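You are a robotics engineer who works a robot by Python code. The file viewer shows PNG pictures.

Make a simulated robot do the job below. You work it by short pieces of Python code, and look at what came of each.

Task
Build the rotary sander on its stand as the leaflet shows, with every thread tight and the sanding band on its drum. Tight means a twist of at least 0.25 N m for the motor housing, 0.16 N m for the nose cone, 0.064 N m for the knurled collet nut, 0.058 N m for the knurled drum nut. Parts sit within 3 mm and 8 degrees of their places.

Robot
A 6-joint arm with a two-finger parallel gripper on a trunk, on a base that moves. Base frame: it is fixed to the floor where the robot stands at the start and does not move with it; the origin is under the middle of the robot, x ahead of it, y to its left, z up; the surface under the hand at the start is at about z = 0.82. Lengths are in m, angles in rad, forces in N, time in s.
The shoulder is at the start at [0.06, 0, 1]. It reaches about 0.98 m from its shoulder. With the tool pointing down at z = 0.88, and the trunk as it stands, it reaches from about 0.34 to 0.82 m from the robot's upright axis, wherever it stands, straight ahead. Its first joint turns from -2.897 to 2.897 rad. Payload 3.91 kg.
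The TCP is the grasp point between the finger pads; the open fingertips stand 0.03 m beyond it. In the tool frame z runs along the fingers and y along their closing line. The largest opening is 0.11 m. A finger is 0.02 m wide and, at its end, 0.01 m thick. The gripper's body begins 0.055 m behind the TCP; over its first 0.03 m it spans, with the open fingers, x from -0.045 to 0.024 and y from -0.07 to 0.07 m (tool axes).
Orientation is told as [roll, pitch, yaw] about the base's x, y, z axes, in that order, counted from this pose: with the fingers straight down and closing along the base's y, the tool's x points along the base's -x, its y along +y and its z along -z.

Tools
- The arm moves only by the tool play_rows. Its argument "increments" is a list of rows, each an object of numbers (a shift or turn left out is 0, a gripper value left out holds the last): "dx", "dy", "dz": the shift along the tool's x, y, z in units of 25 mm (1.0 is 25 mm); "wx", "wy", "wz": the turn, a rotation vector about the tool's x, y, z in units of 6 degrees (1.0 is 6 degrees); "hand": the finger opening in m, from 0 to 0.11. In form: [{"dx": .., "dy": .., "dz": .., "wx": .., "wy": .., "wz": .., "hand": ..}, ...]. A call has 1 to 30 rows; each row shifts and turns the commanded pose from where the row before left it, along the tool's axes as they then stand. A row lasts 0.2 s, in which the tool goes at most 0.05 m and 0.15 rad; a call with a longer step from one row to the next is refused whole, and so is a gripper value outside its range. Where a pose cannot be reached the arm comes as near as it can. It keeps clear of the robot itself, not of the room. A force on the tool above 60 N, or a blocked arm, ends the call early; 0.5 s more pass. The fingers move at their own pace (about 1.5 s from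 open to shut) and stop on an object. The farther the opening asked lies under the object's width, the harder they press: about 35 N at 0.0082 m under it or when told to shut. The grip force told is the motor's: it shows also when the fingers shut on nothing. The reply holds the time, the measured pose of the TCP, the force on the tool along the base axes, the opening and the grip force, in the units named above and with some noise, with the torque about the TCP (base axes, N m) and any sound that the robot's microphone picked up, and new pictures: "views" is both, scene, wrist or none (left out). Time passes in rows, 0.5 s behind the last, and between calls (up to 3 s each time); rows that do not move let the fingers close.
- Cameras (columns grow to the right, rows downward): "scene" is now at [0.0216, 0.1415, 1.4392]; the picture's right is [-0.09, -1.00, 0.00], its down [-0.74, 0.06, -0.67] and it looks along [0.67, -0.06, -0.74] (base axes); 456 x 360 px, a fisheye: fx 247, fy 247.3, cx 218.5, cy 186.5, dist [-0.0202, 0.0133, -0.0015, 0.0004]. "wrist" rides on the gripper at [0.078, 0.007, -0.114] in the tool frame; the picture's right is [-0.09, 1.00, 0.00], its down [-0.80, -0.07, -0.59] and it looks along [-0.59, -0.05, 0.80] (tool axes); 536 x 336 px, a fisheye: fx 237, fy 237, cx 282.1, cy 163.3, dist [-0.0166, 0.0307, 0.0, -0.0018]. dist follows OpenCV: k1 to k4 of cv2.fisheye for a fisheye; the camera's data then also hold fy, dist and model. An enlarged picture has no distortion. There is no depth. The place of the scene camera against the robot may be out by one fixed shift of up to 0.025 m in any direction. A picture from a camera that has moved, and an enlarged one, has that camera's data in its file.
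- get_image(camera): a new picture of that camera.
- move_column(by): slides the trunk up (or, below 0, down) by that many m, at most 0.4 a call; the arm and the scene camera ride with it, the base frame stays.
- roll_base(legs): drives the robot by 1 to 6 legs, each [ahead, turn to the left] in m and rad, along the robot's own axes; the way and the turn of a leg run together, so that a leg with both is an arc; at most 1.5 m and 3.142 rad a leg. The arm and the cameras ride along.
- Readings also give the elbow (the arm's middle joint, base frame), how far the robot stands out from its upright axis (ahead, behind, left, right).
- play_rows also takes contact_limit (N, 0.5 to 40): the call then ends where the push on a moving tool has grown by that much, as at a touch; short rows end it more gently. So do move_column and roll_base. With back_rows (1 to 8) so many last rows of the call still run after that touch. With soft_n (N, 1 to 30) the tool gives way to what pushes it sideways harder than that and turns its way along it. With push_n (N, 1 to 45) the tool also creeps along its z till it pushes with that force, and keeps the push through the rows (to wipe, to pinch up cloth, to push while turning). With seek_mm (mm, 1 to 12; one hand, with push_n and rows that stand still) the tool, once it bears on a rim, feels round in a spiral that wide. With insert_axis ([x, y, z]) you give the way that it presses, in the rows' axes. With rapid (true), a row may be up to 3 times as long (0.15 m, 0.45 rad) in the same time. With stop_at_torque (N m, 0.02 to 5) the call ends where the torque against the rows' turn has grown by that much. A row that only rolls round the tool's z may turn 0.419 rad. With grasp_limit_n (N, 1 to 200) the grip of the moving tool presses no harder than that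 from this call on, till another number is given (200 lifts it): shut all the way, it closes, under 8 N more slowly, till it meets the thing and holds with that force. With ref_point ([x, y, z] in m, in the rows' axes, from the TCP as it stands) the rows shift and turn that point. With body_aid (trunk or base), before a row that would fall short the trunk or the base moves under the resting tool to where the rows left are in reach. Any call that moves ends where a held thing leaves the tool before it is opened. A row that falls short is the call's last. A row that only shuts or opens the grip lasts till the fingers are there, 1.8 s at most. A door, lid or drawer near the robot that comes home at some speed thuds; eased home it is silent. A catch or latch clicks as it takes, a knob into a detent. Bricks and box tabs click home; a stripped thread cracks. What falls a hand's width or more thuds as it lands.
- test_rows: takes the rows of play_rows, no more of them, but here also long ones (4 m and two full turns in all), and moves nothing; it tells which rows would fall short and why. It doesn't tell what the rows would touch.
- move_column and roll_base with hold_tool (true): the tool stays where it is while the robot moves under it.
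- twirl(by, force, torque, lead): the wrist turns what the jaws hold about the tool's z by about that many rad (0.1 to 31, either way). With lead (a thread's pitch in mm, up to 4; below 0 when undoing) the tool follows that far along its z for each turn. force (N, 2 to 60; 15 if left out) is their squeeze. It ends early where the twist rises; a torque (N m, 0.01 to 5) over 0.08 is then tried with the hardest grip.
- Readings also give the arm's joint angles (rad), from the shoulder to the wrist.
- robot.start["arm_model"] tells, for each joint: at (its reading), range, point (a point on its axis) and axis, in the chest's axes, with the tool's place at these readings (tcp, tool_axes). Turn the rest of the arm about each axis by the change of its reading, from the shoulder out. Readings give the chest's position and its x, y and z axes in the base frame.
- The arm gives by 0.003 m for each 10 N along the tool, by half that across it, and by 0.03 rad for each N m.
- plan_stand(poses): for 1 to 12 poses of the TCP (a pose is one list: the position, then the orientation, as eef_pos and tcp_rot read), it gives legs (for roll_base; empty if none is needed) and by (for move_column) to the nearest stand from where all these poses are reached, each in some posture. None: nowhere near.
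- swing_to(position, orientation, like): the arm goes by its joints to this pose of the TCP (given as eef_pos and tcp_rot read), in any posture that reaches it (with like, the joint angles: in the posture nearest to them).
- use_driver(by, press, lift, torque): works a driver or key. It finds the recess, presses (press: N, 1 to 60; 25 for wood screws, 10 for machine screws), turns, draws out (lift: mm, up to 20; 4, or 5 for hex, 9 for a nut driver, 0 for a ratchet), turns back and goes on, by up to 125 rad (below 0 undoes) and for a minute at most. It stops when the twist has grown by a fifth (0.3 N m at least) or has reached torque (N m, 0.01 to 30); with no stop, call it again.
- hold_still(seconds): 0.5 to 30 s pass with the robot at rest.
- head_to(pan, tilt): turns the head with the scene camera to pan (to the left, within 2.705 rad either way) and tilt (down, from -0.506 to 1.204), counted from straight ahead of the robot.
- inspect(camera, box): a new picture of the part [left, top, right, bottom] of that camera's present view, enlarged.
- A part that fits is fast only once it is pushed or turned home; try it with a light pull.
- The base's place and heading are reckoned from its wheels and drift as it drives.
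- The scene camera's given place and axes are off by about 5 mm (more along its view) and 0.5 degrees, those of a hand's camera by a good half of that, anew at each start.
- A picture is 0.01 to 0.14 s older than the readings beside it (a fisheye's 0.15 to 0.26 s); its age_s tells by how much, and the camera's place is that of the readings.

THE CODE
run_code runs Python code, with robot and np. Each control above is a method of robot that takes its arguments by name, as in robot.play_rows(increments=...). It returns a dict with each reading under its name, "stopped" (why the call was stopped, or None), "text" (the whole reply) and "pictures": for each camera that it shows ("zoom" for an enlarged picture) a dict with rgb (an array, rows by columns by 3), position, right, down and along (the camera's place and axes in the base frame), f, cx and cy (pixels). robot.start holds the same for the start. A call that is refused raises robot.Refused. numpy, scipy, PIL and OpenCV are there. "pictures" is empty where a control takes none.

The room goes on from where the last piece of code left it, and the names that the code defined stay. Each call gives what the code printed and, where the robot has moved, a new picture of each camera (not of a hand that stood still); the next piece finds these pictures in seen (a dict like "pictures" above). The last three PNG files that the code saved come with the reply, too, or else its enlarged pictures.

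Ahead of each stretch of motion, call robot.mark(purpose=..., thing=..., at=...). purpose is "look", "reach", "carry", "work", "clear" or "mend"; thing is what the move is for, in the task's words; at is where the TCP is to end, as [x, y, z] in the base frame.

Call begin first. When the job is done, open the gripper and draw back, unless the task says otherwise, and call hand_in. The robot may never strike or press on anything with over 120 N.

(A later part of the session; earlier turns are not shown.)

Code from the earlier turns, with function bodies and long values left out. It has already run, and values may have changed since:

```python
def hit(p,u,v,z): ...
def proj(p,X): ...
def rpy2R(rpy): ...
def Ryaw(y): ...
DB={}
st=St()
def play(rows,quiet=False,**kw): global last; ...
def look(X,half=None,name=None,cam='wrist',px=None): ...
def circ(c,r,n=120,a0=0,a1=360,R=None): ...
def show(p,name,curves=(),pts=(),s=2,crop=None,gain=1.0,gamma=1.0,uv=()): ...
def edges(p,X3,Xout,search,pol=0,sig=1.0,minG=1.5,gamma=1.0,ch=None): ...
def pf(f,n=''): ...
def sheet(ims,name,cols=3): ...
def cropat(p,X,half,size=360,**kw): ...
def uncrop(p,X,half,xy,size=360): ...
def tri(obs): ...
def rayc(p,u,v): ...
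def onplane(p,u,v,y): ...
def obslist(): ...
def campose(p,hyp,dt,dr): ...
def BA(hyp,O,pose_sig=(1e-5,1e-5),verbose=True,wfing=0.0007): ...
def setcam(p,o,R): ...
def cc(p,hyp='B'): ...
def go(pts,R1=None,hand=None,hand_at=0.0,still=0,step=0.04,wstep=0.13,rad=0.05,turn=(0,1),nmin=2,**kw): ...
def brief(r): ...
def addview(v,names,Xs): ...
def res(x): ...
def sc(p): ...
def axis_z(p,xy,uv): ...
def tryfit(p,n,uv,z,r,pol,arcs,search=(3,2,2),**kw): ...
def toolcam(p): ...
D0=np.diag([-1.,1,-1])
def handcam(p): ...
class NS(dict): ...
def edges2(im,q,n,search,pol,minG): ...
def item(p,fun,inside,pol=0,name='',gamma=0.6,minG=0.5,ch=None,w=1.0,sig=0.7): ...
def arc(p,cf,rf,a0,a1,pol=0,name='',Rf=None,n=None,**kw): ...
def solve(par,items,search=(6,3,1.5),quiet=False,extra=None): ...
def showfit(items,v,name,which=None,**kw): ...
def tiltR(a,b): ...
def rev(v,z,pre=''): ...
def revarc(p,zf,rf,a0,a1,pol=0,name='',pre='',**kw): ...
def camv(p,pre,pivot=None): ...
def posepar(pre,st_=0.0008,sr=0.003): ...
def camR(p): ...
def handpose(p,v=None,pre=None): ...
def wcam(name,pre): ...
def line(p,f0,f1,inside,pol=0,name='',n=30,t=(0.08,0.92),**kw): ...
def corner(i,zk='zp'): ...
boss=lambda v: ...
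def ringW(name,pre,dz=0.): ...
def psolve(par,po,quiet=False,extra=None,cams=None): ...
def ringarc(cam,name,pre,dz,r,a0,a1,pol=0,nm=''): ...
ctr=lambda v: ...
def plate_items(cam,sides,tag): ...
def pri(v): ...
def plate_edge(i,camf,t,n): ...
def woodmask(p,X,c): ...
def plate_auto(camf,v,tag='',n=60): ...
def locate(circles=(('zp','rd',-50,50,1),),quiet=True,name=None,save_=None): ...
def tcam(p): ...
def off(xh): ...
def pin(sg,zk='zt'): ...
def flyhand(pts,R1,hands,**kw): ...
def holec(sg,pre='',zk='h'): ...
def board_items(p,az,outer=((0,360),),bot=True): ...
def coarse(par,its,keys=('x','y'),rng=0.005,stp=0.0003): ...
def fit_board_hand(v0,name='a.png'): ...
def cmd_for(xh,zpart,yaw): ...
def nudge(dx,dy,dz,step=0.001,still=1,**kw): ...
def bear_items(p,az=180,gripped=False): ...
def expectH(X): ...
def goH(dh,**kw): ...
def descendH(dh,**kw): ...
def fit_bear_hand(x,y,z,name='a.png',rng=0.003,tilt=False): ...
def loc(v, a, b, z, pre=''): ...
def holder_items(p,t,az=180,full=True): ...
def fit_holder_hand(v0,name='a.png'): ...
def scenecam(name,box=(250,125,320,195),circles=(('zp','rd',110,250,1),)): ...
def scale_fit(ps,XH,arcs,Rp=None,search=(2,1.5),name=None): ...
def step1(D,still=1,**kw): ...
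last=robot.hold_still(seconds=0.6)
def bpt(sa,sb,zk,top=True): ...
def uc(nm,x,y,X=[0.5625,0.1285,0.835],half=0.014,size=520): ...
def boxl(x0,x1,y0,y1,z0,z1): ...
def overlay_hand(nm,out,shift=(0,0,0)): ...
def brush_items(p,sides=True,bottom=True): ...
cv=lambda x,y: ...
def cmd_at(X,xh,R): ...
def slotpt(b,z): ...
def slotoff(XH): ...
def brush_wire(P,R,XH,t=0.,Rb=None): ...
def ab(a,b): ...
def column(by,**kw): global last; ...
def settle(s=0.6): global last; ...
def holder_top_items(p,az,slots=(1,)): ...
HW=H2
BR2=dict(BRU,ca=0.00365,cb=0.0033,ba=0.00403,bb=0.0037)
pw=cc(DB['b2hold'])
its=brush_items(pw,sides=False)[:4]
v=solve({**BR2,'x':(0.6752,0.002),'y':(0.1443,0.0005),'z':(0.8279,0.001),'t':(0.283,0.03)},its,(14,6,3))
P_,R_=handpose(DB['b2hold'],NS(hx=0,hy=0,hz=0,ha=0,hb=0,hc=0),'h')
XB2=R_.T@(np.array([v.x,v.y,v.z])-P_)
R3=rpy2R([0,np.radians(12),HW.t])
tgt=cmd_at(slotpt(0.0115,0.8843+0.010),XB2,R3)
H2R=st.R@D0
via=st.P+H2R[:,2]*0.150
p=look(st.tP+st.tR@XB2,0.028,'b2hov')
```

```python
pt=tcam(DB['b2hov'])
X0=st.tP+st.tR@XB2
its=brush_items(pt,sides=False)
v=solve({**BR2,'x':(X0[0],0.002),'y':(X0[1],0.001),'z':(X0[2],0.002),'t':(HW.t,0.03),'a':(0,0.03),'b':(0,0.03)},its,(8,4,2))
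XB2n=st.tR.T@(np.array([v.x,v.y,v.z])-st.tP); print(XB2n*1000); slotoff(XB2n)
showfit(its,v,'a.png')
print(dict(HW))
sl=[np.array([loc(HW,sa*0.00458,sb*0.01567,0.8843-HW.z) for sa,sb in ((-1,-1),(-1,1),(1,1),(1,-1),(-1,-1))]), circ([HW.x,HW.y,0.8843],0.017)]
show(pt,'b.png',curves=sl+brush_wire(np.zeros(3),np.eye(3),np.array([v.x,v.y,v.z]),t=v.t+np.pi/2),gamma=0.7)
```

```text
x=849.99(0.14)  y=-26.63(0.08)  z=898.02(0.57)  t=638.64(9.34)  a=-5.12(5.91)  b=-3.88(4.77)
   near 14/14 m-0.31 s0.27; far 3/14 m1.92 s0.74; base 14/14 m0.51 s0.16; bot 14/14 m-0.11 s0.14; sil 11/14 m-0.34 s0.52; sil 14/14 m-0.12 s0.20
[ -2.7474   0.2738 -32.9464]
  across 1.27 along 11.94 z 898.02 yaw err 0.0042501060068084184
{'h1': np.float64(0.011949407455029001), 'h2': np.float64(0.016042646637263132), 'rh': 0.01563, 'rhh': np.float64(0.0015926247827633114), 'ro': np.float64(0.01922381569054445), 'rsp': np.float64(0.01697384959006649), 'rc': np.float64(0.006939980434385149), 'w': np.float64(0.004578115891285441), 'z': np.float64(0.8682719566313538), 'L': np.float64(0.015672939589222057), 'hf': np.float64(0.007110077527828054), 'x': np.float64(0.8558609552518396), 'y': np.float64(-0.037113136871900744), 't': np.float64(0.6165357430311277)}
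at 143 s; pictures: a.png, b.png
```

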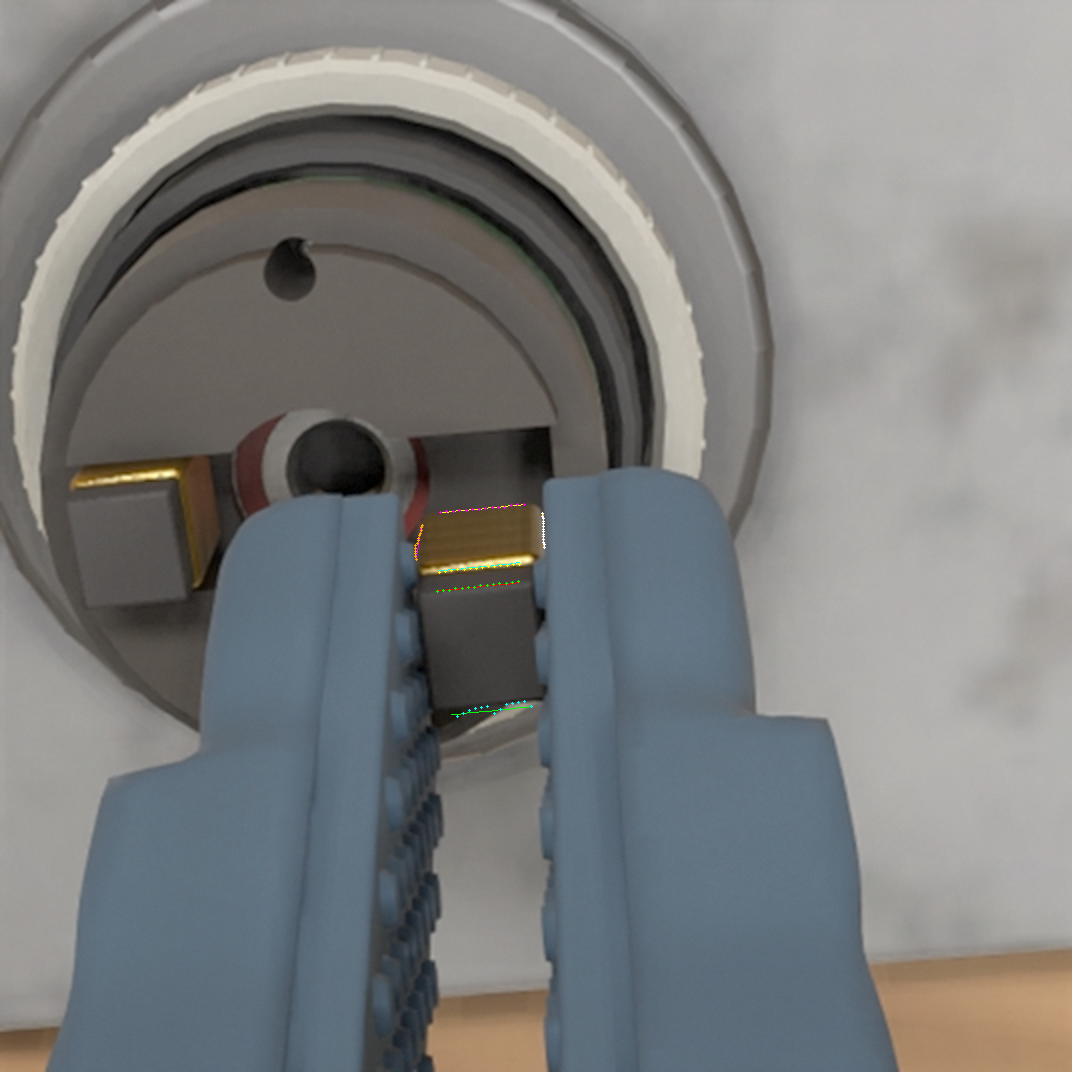

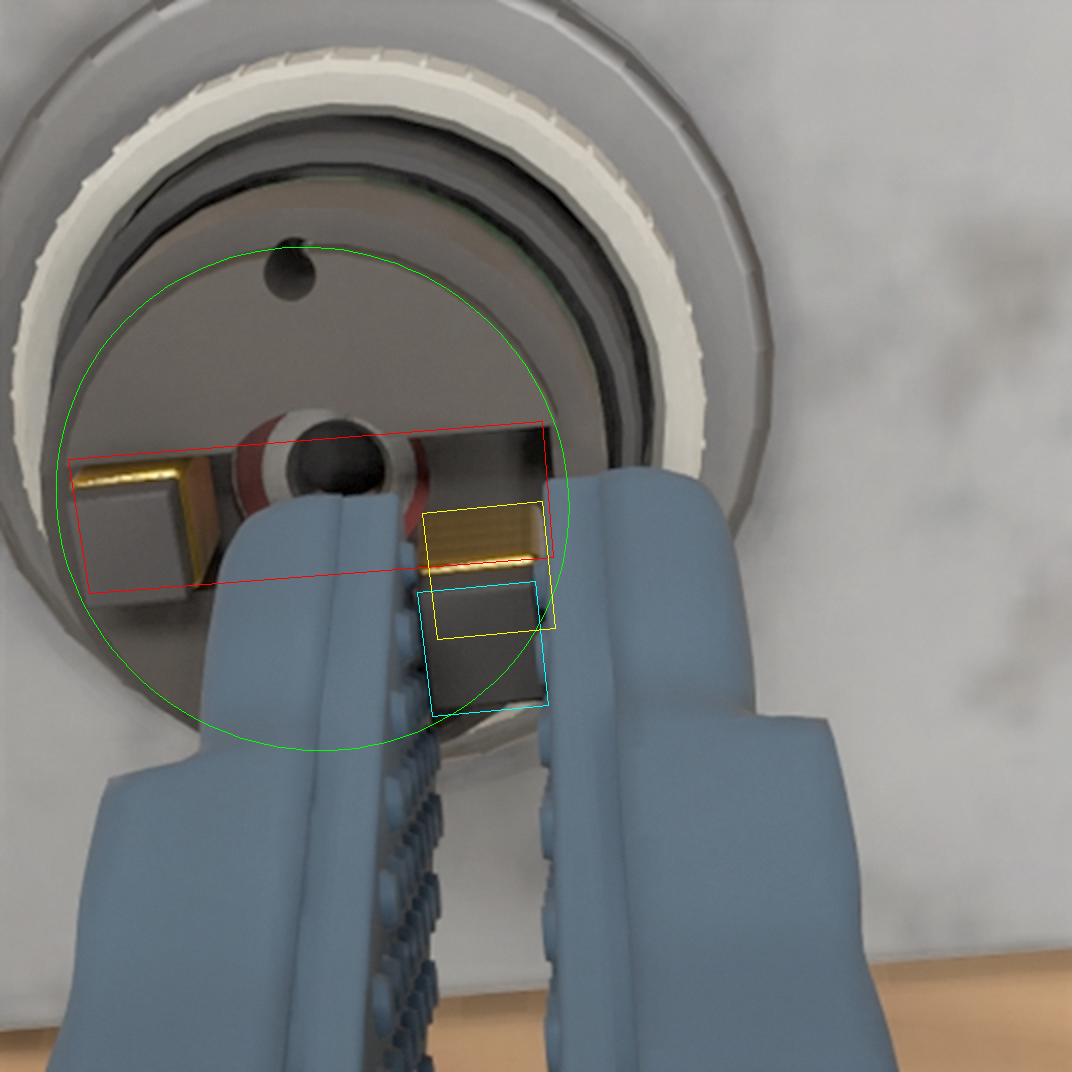

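```python
az=np.degrees(np.arctan2(pt['position'][1]-HW.y,pt['position'][0]-HW.x))
k=dict(gamma=0.5,minG=0.3)
def slot_items(pt):
    its=holder_top_items(pt,az,slots=())
    its+=[line(pt,lambda v,sb=sb:loc(v,-v.w,sb*0.0075,v.h2),lambda v,sb=sb:loc(v,-v.w,sb*0.015,v.h2),lambda v,sb=sb:loc(v,0,sb*0.01,v.h2),0,'sl',n=14,**k) for sb in (-1,1)]
    return its
its=slot_items(pt)
vh=solve({**HW,'x':(HW.x,0.001),'y':(HW.y,0.001),'t':(HW.t,0.02)},its,(6,3,1.5))
HW.update(x=vh.x,y=vh.y,t=vh.t)
XB2=np.array([-0.00045,0.0002,-0.0373])
X=slotoff(XB2)
D=slotpt(0.0114,0.8843+0.0018)-X; print(D*1000)
nudge(D[0],D[1],D[2],step=0.003,still=4)
locate(); slotoff(XB2)
p=look(st.tP+st.tR@XB2,0.028,'b2hov2'); pt=tcam(p)
sl=[np.array([loc(HW,sa*0.00458,sb*0.01567,0.8843-HW.z) for sa,sb in ((-1,-1),(-1,1),(1,1),(1,-1),(-1,-1))])]
show(pt,'a.png',curves=sl,gamma=0.7)
```

```text
x=855.93(0.01)  y=-36.62(0.01)  t=622.16(1.17)
   sh 45/46 m0.01 s0.42; sp 17/19 m-0.15 s0.42; sp 16/19 m-0.02 s0.48; sl 14/14 m0.03 s0.08; sl 14/14 m-0.00 s0.12
  across 2.33 along 11.52 z 893.28 yaw err -0.001370078814351583
[-1.8242 -1.4501 -7.1789]
t=144.7 P=[0.8547, -0.0239, 0.9222] rot=[0.0, 0.212, 0.62] F=[-1.0, 0.7, 0.1] T=[0.02, 0.06, -0.01] gap=0.007 grip=9.4 meanF=[-0.05, 0.12, 0.26]
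  rows 9 meas-cmd mm [ 0.87 -0.9  -0.38] mrad [-1.5  2.1  3.5]
true [854.88 -23.21 923.17] -cmd [ 1.05 -0.22  0.59] [1.4 1.9 3.6] -meas [0.18 0.69 0.97] [ 2.9 -0.1  0.2] -A [-0.53  1.74  0.16] [ 3.5 -0.7  3.4] n 243
  across -1.27 along 11.81 z 886.78 yaw err -0.001490580641647421
at 145 s; pictures: scene, wrist, a.png
```

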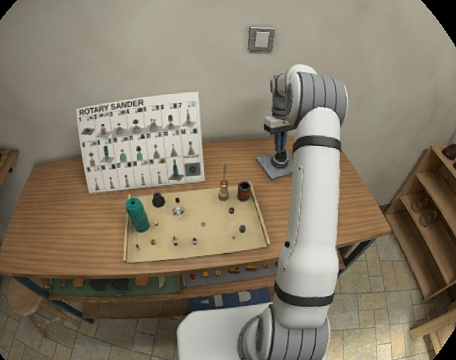

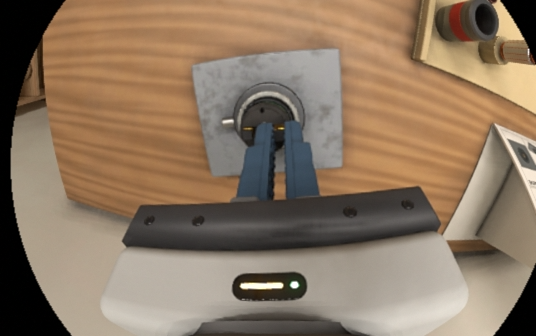

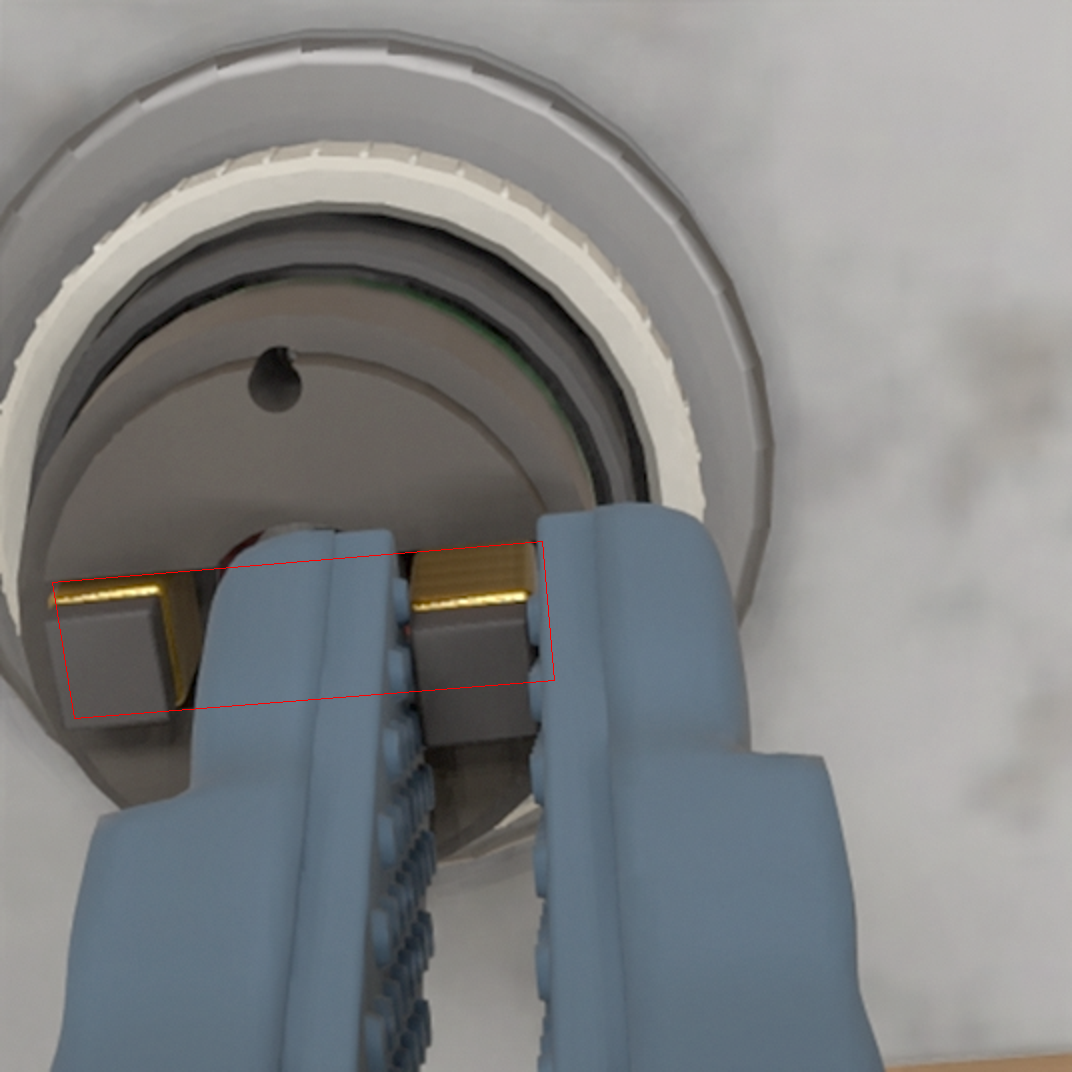

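```python
X=st.tP+st.tR@XB2
D=slotpt(0.0113,0.8843-0.004)-X; D[:2]*=0.9; print(D*1000)
nudge(D[0],D[1],D[2],step=0.002,still=4)
locate(); slotoff(XB2)
p=look(st.tP+st.tR@XB2,0.028,'b2in'); pt=tcam(p)
show(pt,'a.png',curves=sl,gamma=0.7)
```

```text
[ 1.1939  0.2914 -6.4842]
t=146.8 P=[0.8561, -0.0219, 0.916] rot=[0.0, 0.212, 0.62] F=[-0.5, -0.9, 0.4] T=[0.0, 0.03, 0.02] gap=0.007 grip=10.1 meanF=[-0.15, 0.04, -0.01]
  rows 10 meas-cmd mm [ 1.07  0.81 -0.1 ] mrad [-1.5  2.1  3.5]
true [856.11 -22.73 916.61] -cmd [ 1.08 -0.02  0.51] [1.1 2.  3.6] -meas [ 0.01 -0.83  0.61] [ 2.6 -0.1  0.1] -A [-0.5   1.79 -1.2 ] [ 3.9 -0.1  0.8] n 239
  across 0.01 along 11.48 z 880.23 yaw err -0.0015710041062054758
at 147 s; pictures: scene, wrist, a.png
```

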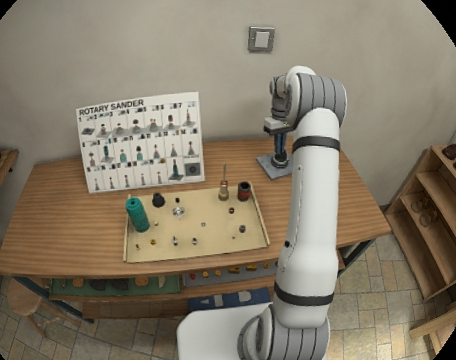

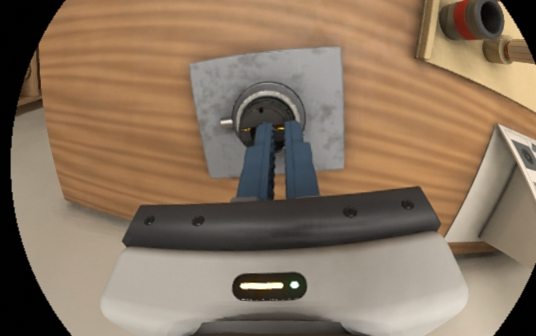

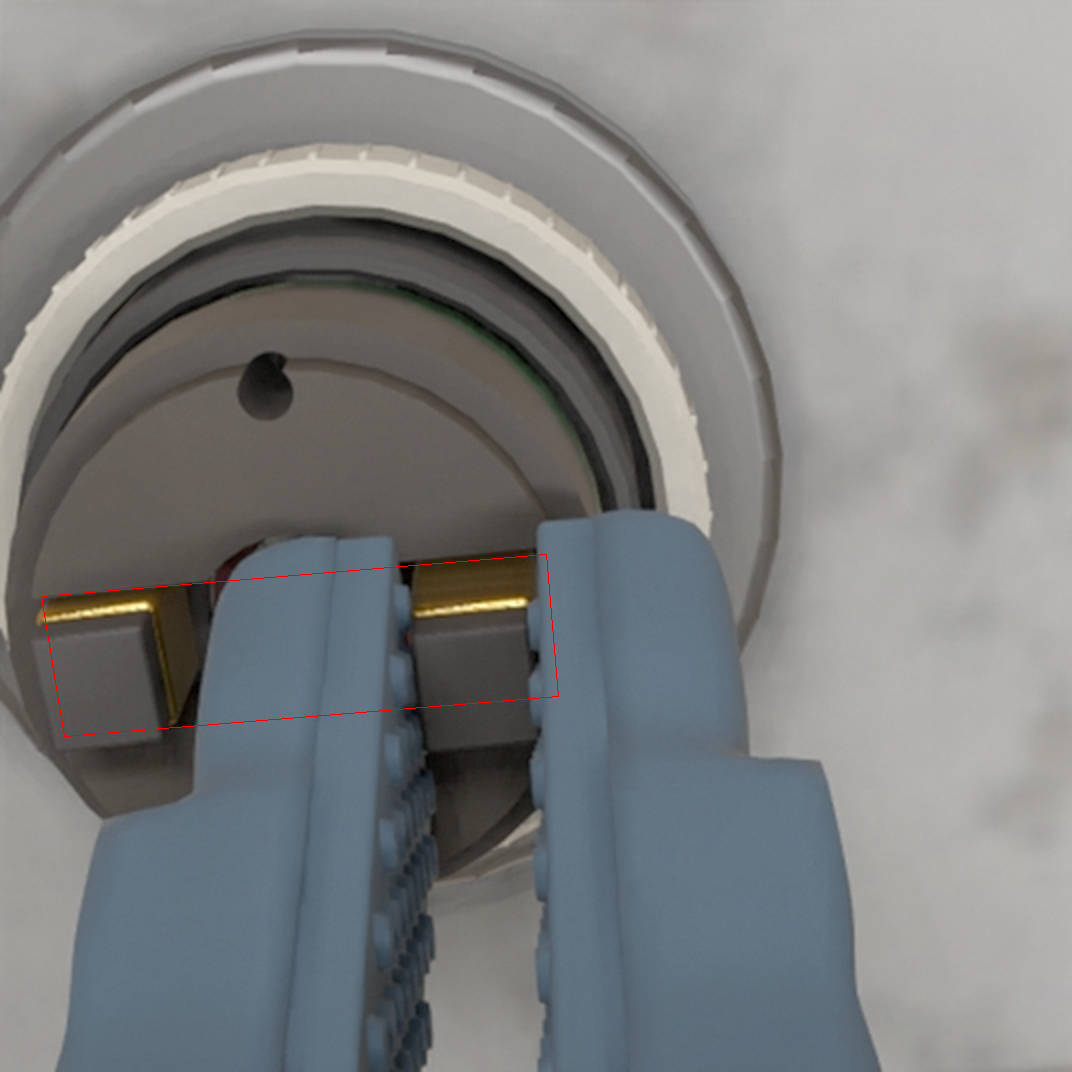

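```python
robot.mark(purpose='clear',thing='second brush',at=[float(x) for x in st.P+[0,0,0.03]])
r=play([{'hand':0.0105}]+[{'dx':0.0}]*3)
p=look(st.tP+st.tR@XB2,0.028,'b2rel'); pt=tcam(p)
W_=brush_wire(np.zeros(3),np.eye(3),slotpt(0.0115,0.8754),t=HW.t+np.pi/2)
show(pt,'a.png',curves=sl+W_[:1],gamma=0.7)
```

```text
t=147.8 P=[0.8563, -0.0218, 0.9158] rot=[0.0, 0.214, 0.62] F=[-0.5, 0.5, -0.1] T=[-0.01, 0.02, 0.02] gap=0.0102 grip=0.1 meanF=[-0.01, 0.11, 0.02]
at 148 s; pictures: scene, wrist, a.png
```

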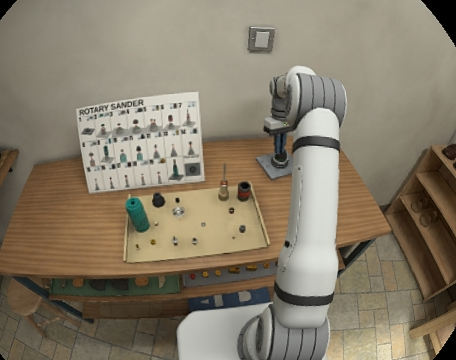

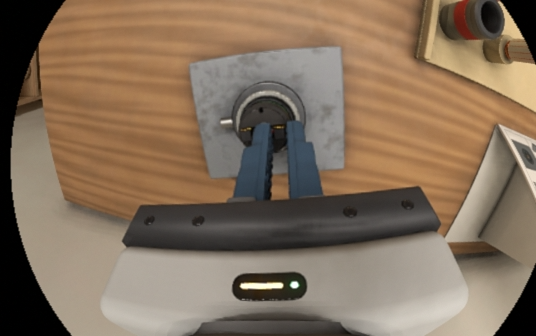

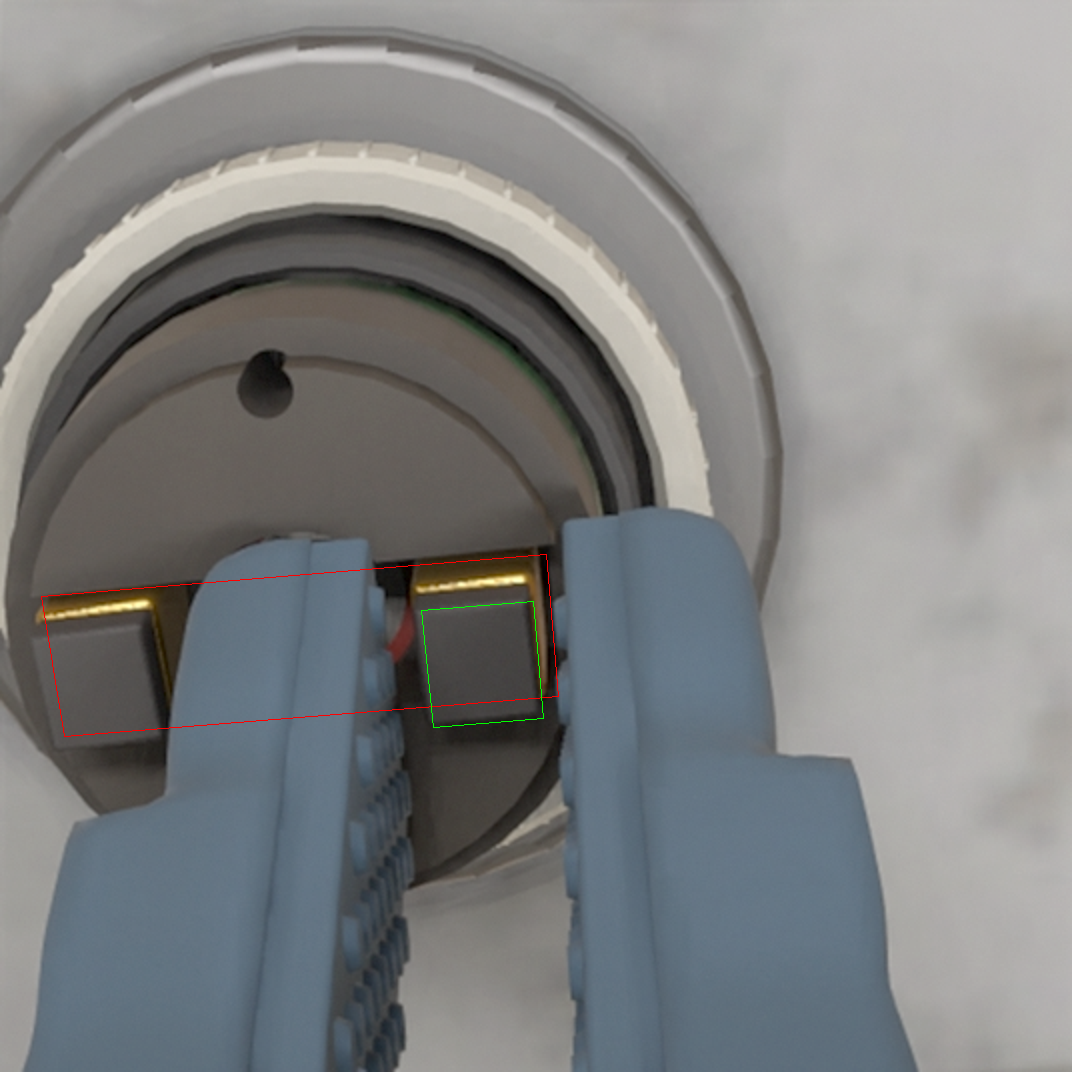

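```python
p1=cc(DB['w41stator'])
p2=tcam(look([0.677,0.065,0.86],0.045,'st2'))
p3=scenecam('st3',[222,166,266,210]) if False else None
cv=[circ([0.677,0.065,0.885],0.019),circ([0.677,0.065,0.828],0.019)]
show(p1,'a.png',curves=cv); show(p2,'b.png',curves=cv)
```

```text
at 148 s; pictures: a.png, b.png
```

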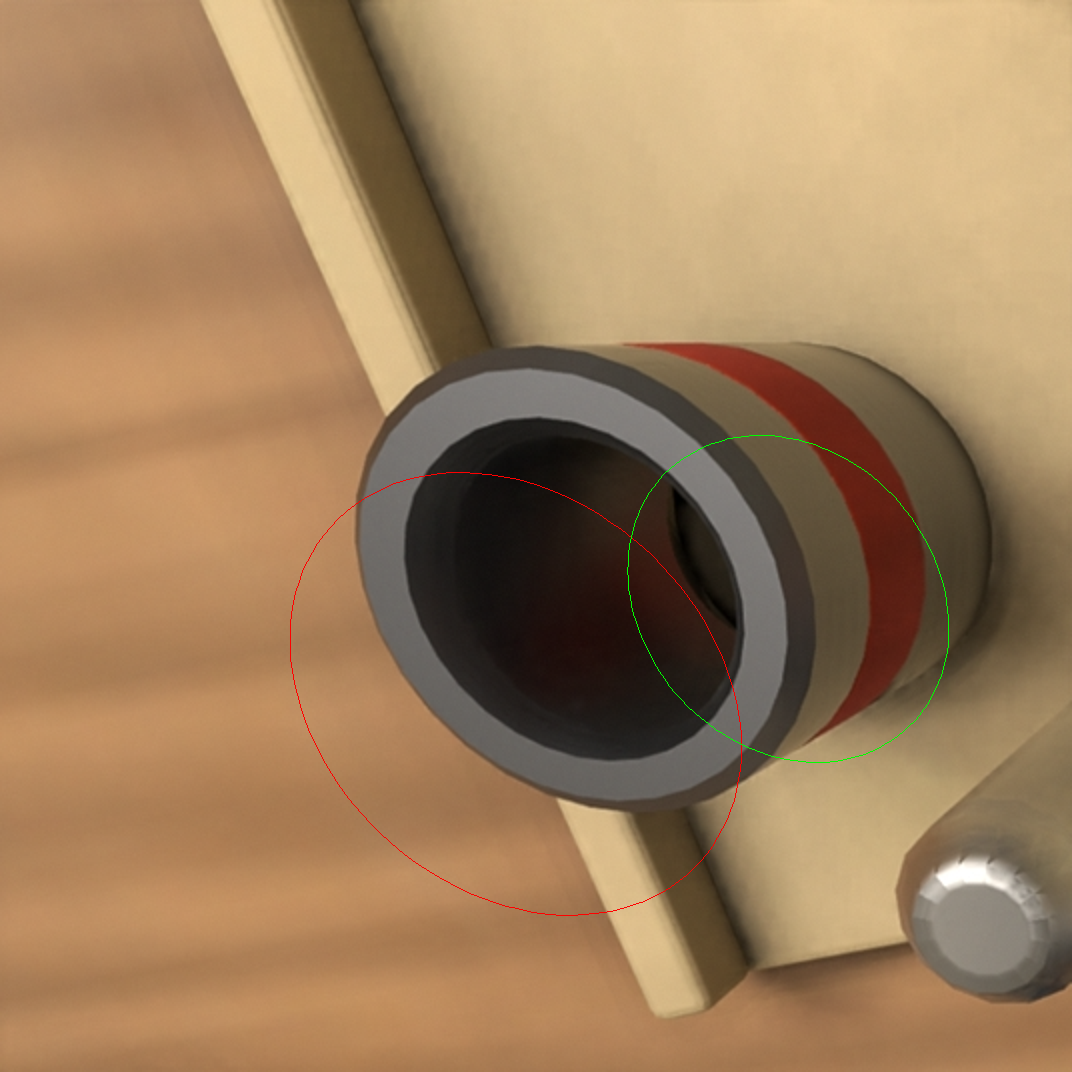

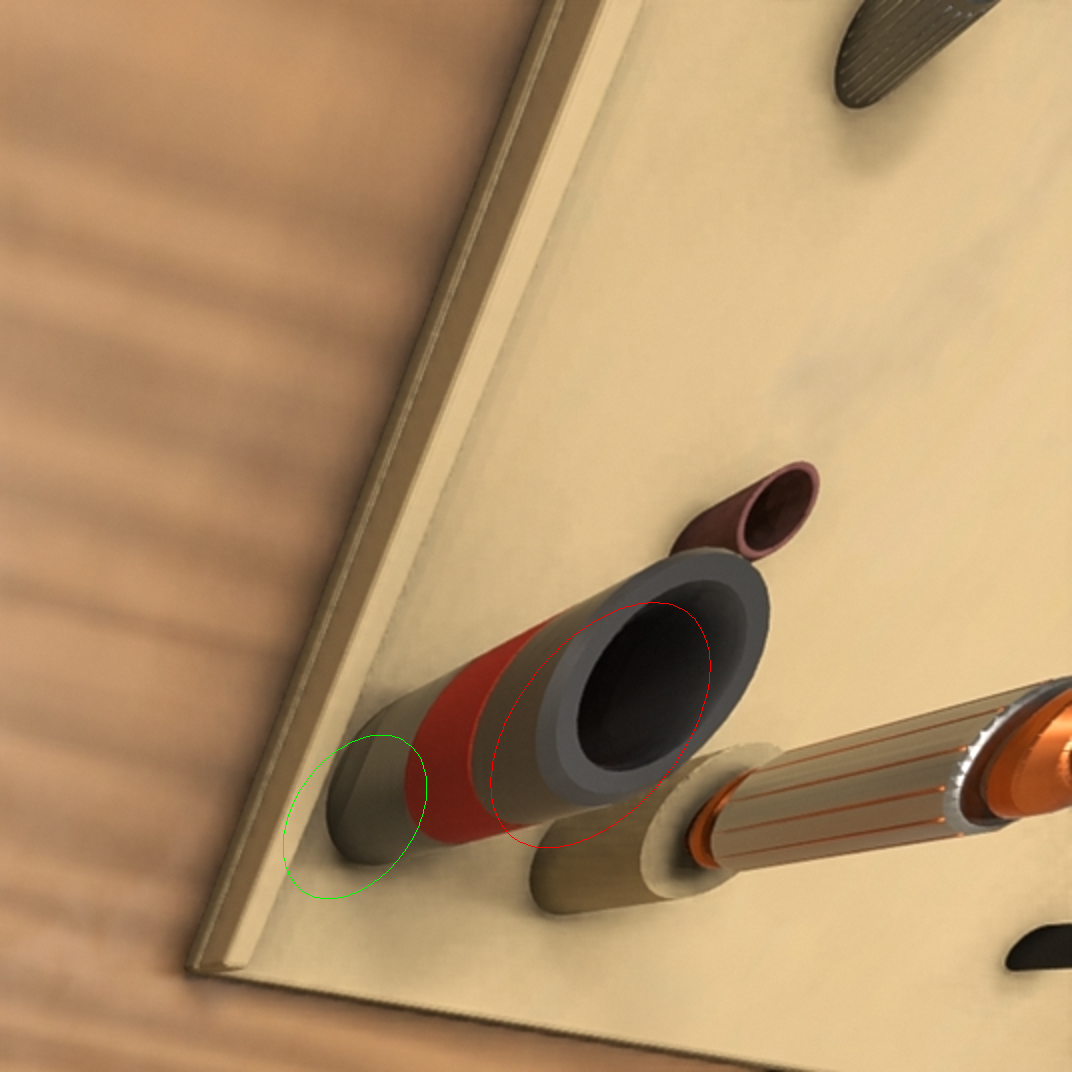

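```python
def ray(p,u,v):
    a=hit(p,u,v,0.0) if False else None
    d=p['along']+p['right']*(u-p['cx'])/p['f']+p['down']*(v-p['cy'])/p['f']; return np.array(p['position']),d/np.linalg.norm(d)
def tri(*obs):
    A=np.zeros((3,3));b=np.zeros(3)
    for p,u,v in obs:
        o,d=ray(p,u,v); M=np.eye(3)-np.outer(d,d); A+=M;b+=M@o
    X=np.linalg.solve(A,b); return X,[np.round(proj(p,X)-[u,v],1) for p,u,v in obs]
X,e=tri((p1,575/2,588/2),(p2,655/2,675/2)); print(X,e)
def azof(p,X): return np.degrees(np.arctan2(p['position'][1]-X[1],p['position'][0]-X[0]))
def stat_items(p,X):
    a=azof(p,X); k=dict(gamma=0.7,minG=0.5)
    return [revarc(p,'h','ri',0,360,1,'in',**k),revarc(p,'h','rt',a-80,a+80,0,'top',**k),revarc(p,lambda v:v.h-v.c,'ro',a-60,a+60,0,'ch',**k),
            revarc(p,'b1','ro',a-60,a+60,0,'band1',ch=[1,-1,0],minG=0.5),revarc(p,'b0','ro',a-60,a+60,0,'band0',ch=[1,-1,0],minG=0.5)]
its=stat_items(p1,X)+stat_items(p2,X)
par=dict(x=(X[0],0.002),y=(X[1],0.002),z=0.828,h=(X[2]-0.828,0.002),ri=(0.0145,0.002),rt=(0.018,0.002),ro=(0.0195,0.002),c=(0.002,0.001),b1=(0.037,0.004),b0=(0.024,0.004))
v=solve(par,its[:3]+its[5:8],(10,5,2))
for it in its: it['E']=[]
par.update({k:(v[k],0.001) for k in ('x','y','h','ri','rt','ro','c')})
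v=solve(par,its,(12,6,3,2)); 
showfit(its,v,'a.png',which=p1); showfit(its,v,'b.png',which=p2)
```

```text
[0.6656 0.0683 0.883 ] [array([-5.6, -6. ]), array([-1.8,  4.1])]
x=665.81(0.03)  y=68.96(0.03)  h=56.31(0.05)  ri=14.67(0.03)  rt=18.69(0.03)  ro=18.21(0.08)  c=3.64(0.14)  b1=37.00(4.00)  b0=24.00(4.00)
   in 21/140 m0.68 s0.80; top 30/62 m0.15 s0.74; ch 21/46 m-0.43 s0.63; in 56/140 m-0.07 s0.72; top 30/62 m0.12 s0.66; ch 30/46 m-0.01 s0.69
x=666.76(0.01)  y=69.66(0.02)  h=56.07(0.03)  ri=14.00(0.01)  rt=17.61(0.01)  ro=19.28(0.04)  c=1.89(0.10)  b1=41.20(0.09)  b0=25.42(0.10)
   in 140/140 m0.01 s0.17; top 62/62 m-0.01 s0.20; ch 46/46 m0.01 s0.18; band1 46/46 m-0.00 s0.18; band0 46/46 m0.00 s0.43; in 37/140 m0.04 s0.79; top 20/62 m0.28 s0.74; ch 18/46 m0.28 s0.78; band1 14/46 m-0.04 s0.81; band0 10/46 m-0.05 s0.87
at 148 s; pictures: a.png, b.png
```

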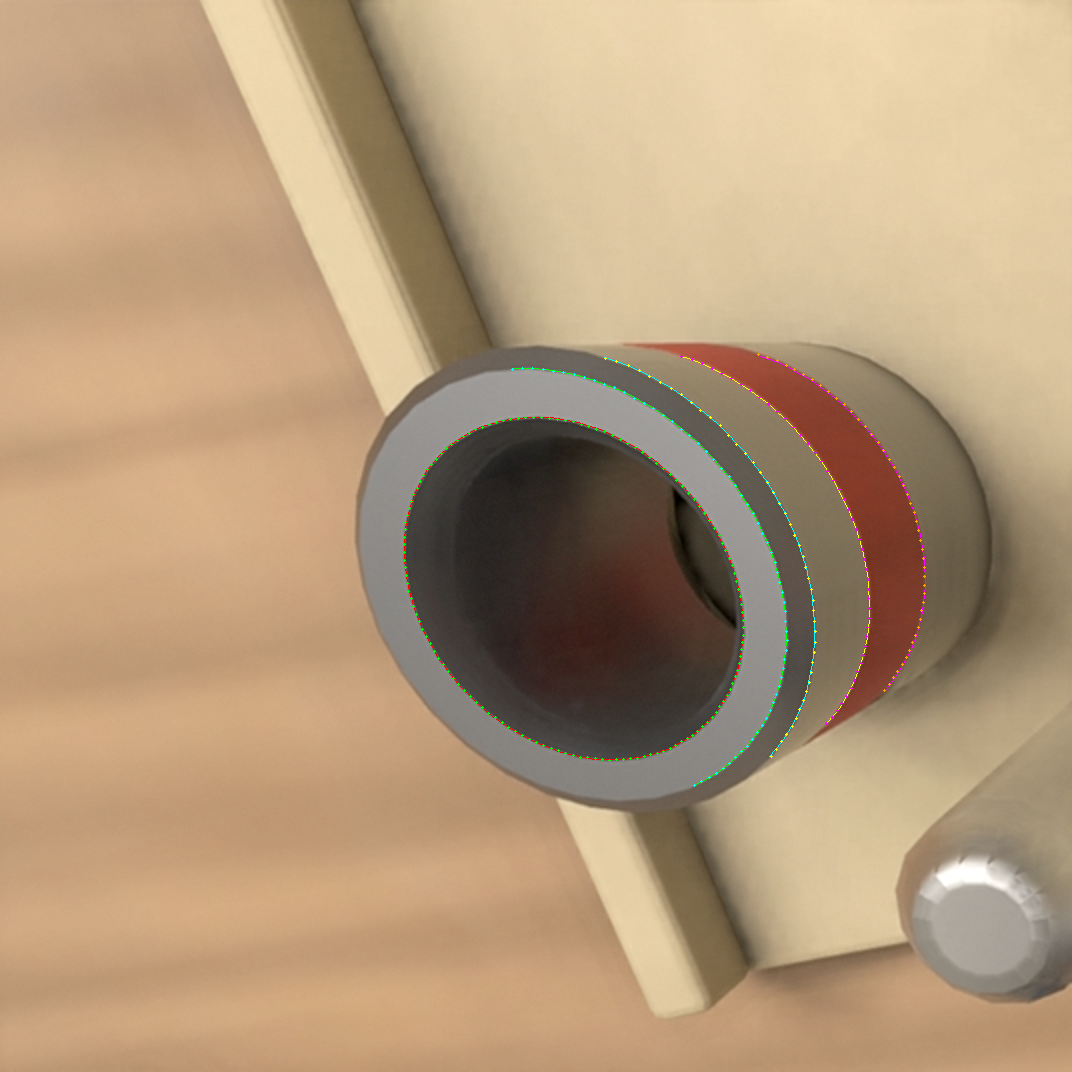

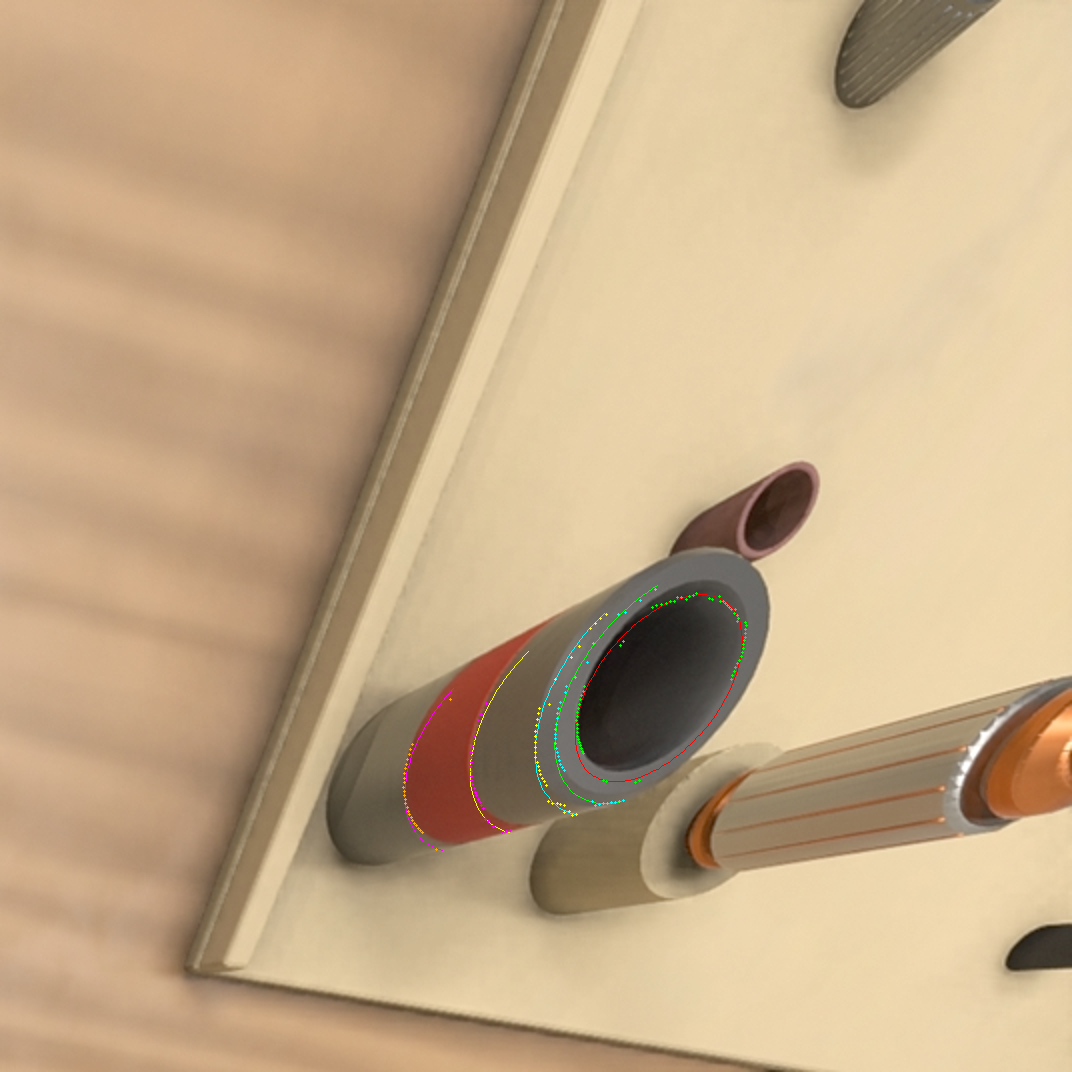

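```python
STA=dict(h=0.05607,ri=0.0140,rt=0.01761,ro=0.01928,c=0.00189,b1=0.0412,b0=0.02542)
OFFS=np.array([0.001,-0.0005,0.0003])
sx=np.array([0.6663,0.0693])
R4=Ryaw(-0.7)
hov=np.array([sx[0],sx[1],0.928])-OFFS
robot.mark(purpose='reach',thing='stator',at=[float(sx[0]),float(sx[1]),0.888])
up=st.P+np.array([0,0,0.045])
flyhand([up,hov+[0.03,-0.02,0.035],hov],R4,[(0.15,0.056)],turn=(0.12,0.85),still=4,rad=0.03)
p=look([sx[0],sx[1],0.865],0.04,'sthov'); pw=cc(p)
its=stat_items(pw,sx)
par={**STA,'x':(sx[0],0.003),'y':(sx[1],0.003),'z':(0.828,0.003)}
v=solve(coarse(par,its[:3]),its,(6,3,2)); showfit(its,v,'a.png')
print(expectH([v.x,v.y,v.z])*1000, last['joint_angles'] if 'joint_angles' in last else last.keys())
```

```text
t=152.3 P=[0.6654, 0.0675, 0.9288] rot=[-0.001, 0.005, -0.696] F=[-0.2, 0.0, 0.1] T=[-0.02, -0.01, 0.02] gap=0.0556 grip=0.1 meanF=[-0.06, 0.15, -0.13]
  rows 22 meas-cmd [ 0.1 -2.3  1.1]
x=665.09(0.02)  y=69.50(0.02)  z=829.87(0.06)
   in 140/140 m0.07 s0.16; top 53/62 m0.33 s0.39; ch 46/46 m0.19 s0.21; band1 46/46 m-0.10 s0.21; band0 37/46 m-0.75 s0.19
[ -1.0279   1.4383 -98.9305] dict_keys(['stopped', 'text', 'time', 'eef_pos', 'tcp_rot', 'wrist_force', 'mean force', 'ft_torque', 'finger_gap', 'grip_force', 'joint angles', 'elbow', "joints allow a turn about the tool's z of", 'trunk travel left (down, up)', 'robot x, y, heading', 'stands out', 'chest position', 'chest axes', 'head pan, tilt', 'pictures'])
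at 152 s; pictures: scene, wrist, a.png
```

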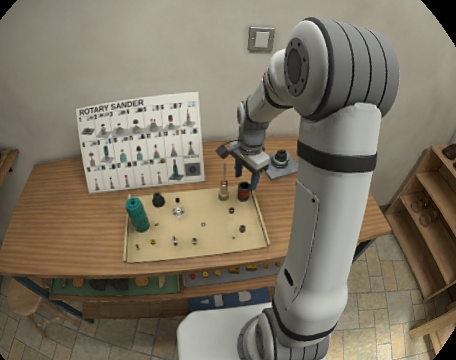

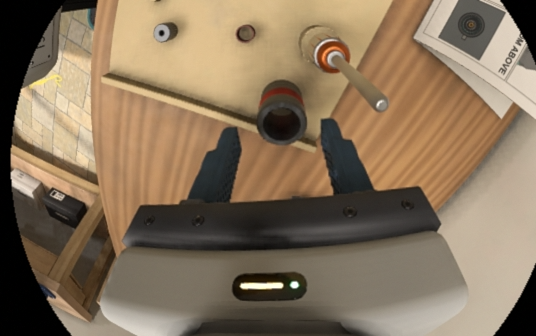

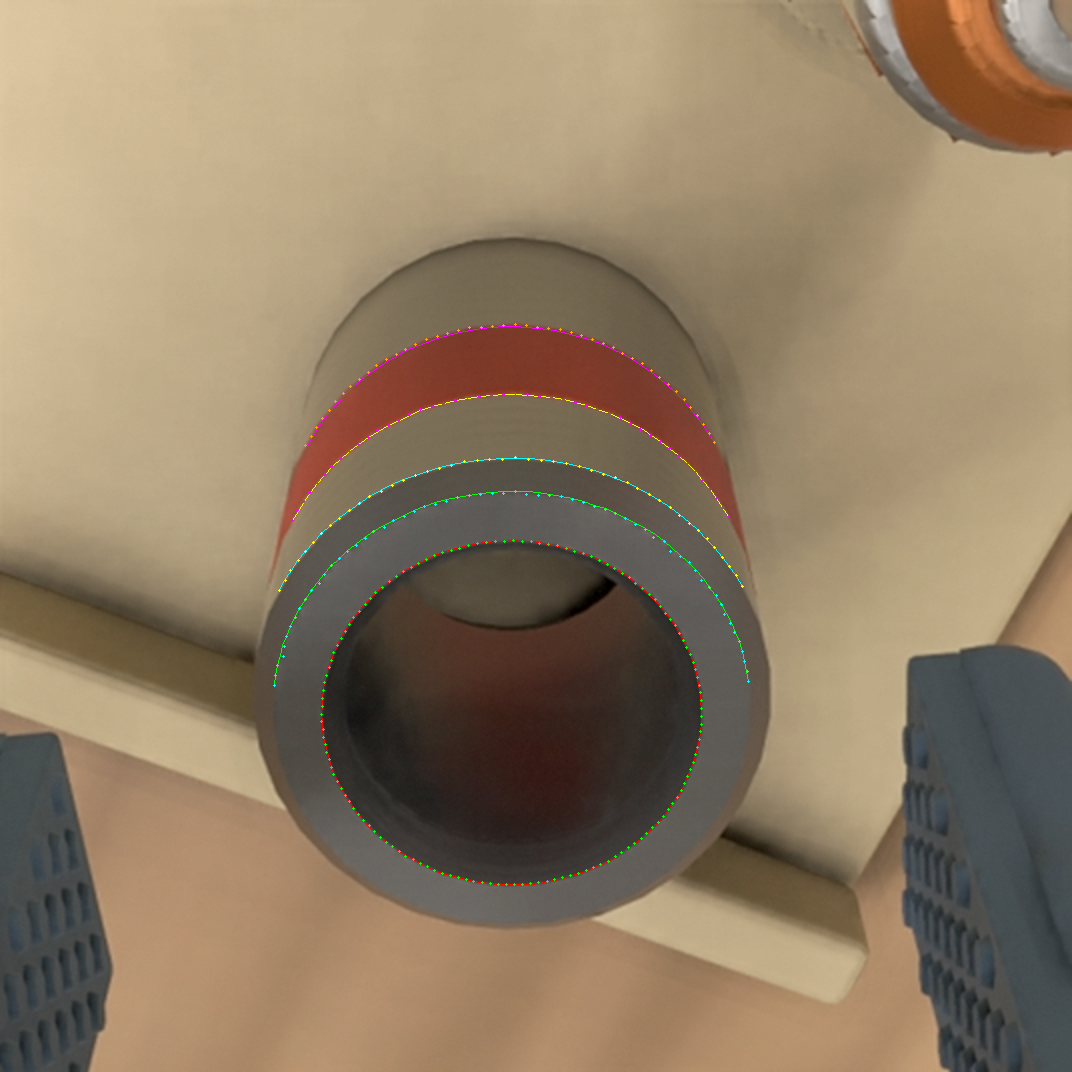

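```python
def stat_items(p,X,bot=True):
    a=azof(p,X); k=dict(gamma=0.7,minG=0.5)
    its=[revarc(p,'h','ri',0,360,1,'in',**k),revarc(p,'h','rt',a-80,a+80,0,'top',**k),revarc(p,lambda v:v.h-v.c,'ro',a-60,a+60,0,'ch',**k),
            revarc(p,'b1','ro',a-60,a+60,0,'band1',ch=[1,-1,0],minG=0.5),revarc(p,'b0','ro',a-60,a+60,0,'band0',ch=[1,-1,0],minG=0.5)]
    if bot: its.append(revarc(p,'zb','ro',a-60,a+60,0,'bot',**k))
    return its
its=stat_items(pw,sx)
par={k:(STA[k],0.002) for k in STA}; par.update(x=(v.x,0.003),y=(v.y,0.003),z=0.828,zb=0.0003)
v=solve(par,its,(6,3,2)); showfit(its,v,'a.png')
pa=cc(look([0.650,0.130,0.90],0.06,'arm2')); show(pa,'b.png')
```

```text
h=56.23(0.11)  ri=14.14(0.01)  rt=17.75(0.02)  ro=19.53(0.04)  c=1.70(0.10)  b1=41.31(0.08)  b0=24.95(0.09)  x=665.69(0.04)  y=68.89(0.04)
   in 140/140 m0.02 s0.17; top 59/62 m-0.05 s0.44; ch 46/46 m0.02 s0.25; band1 46/46 m0.05 s0.19; band0 46/46 m-0.01 s0.21; bot 45/46 m-0.01 s0.34
at 152 s; pictures: a.png, b.png
```

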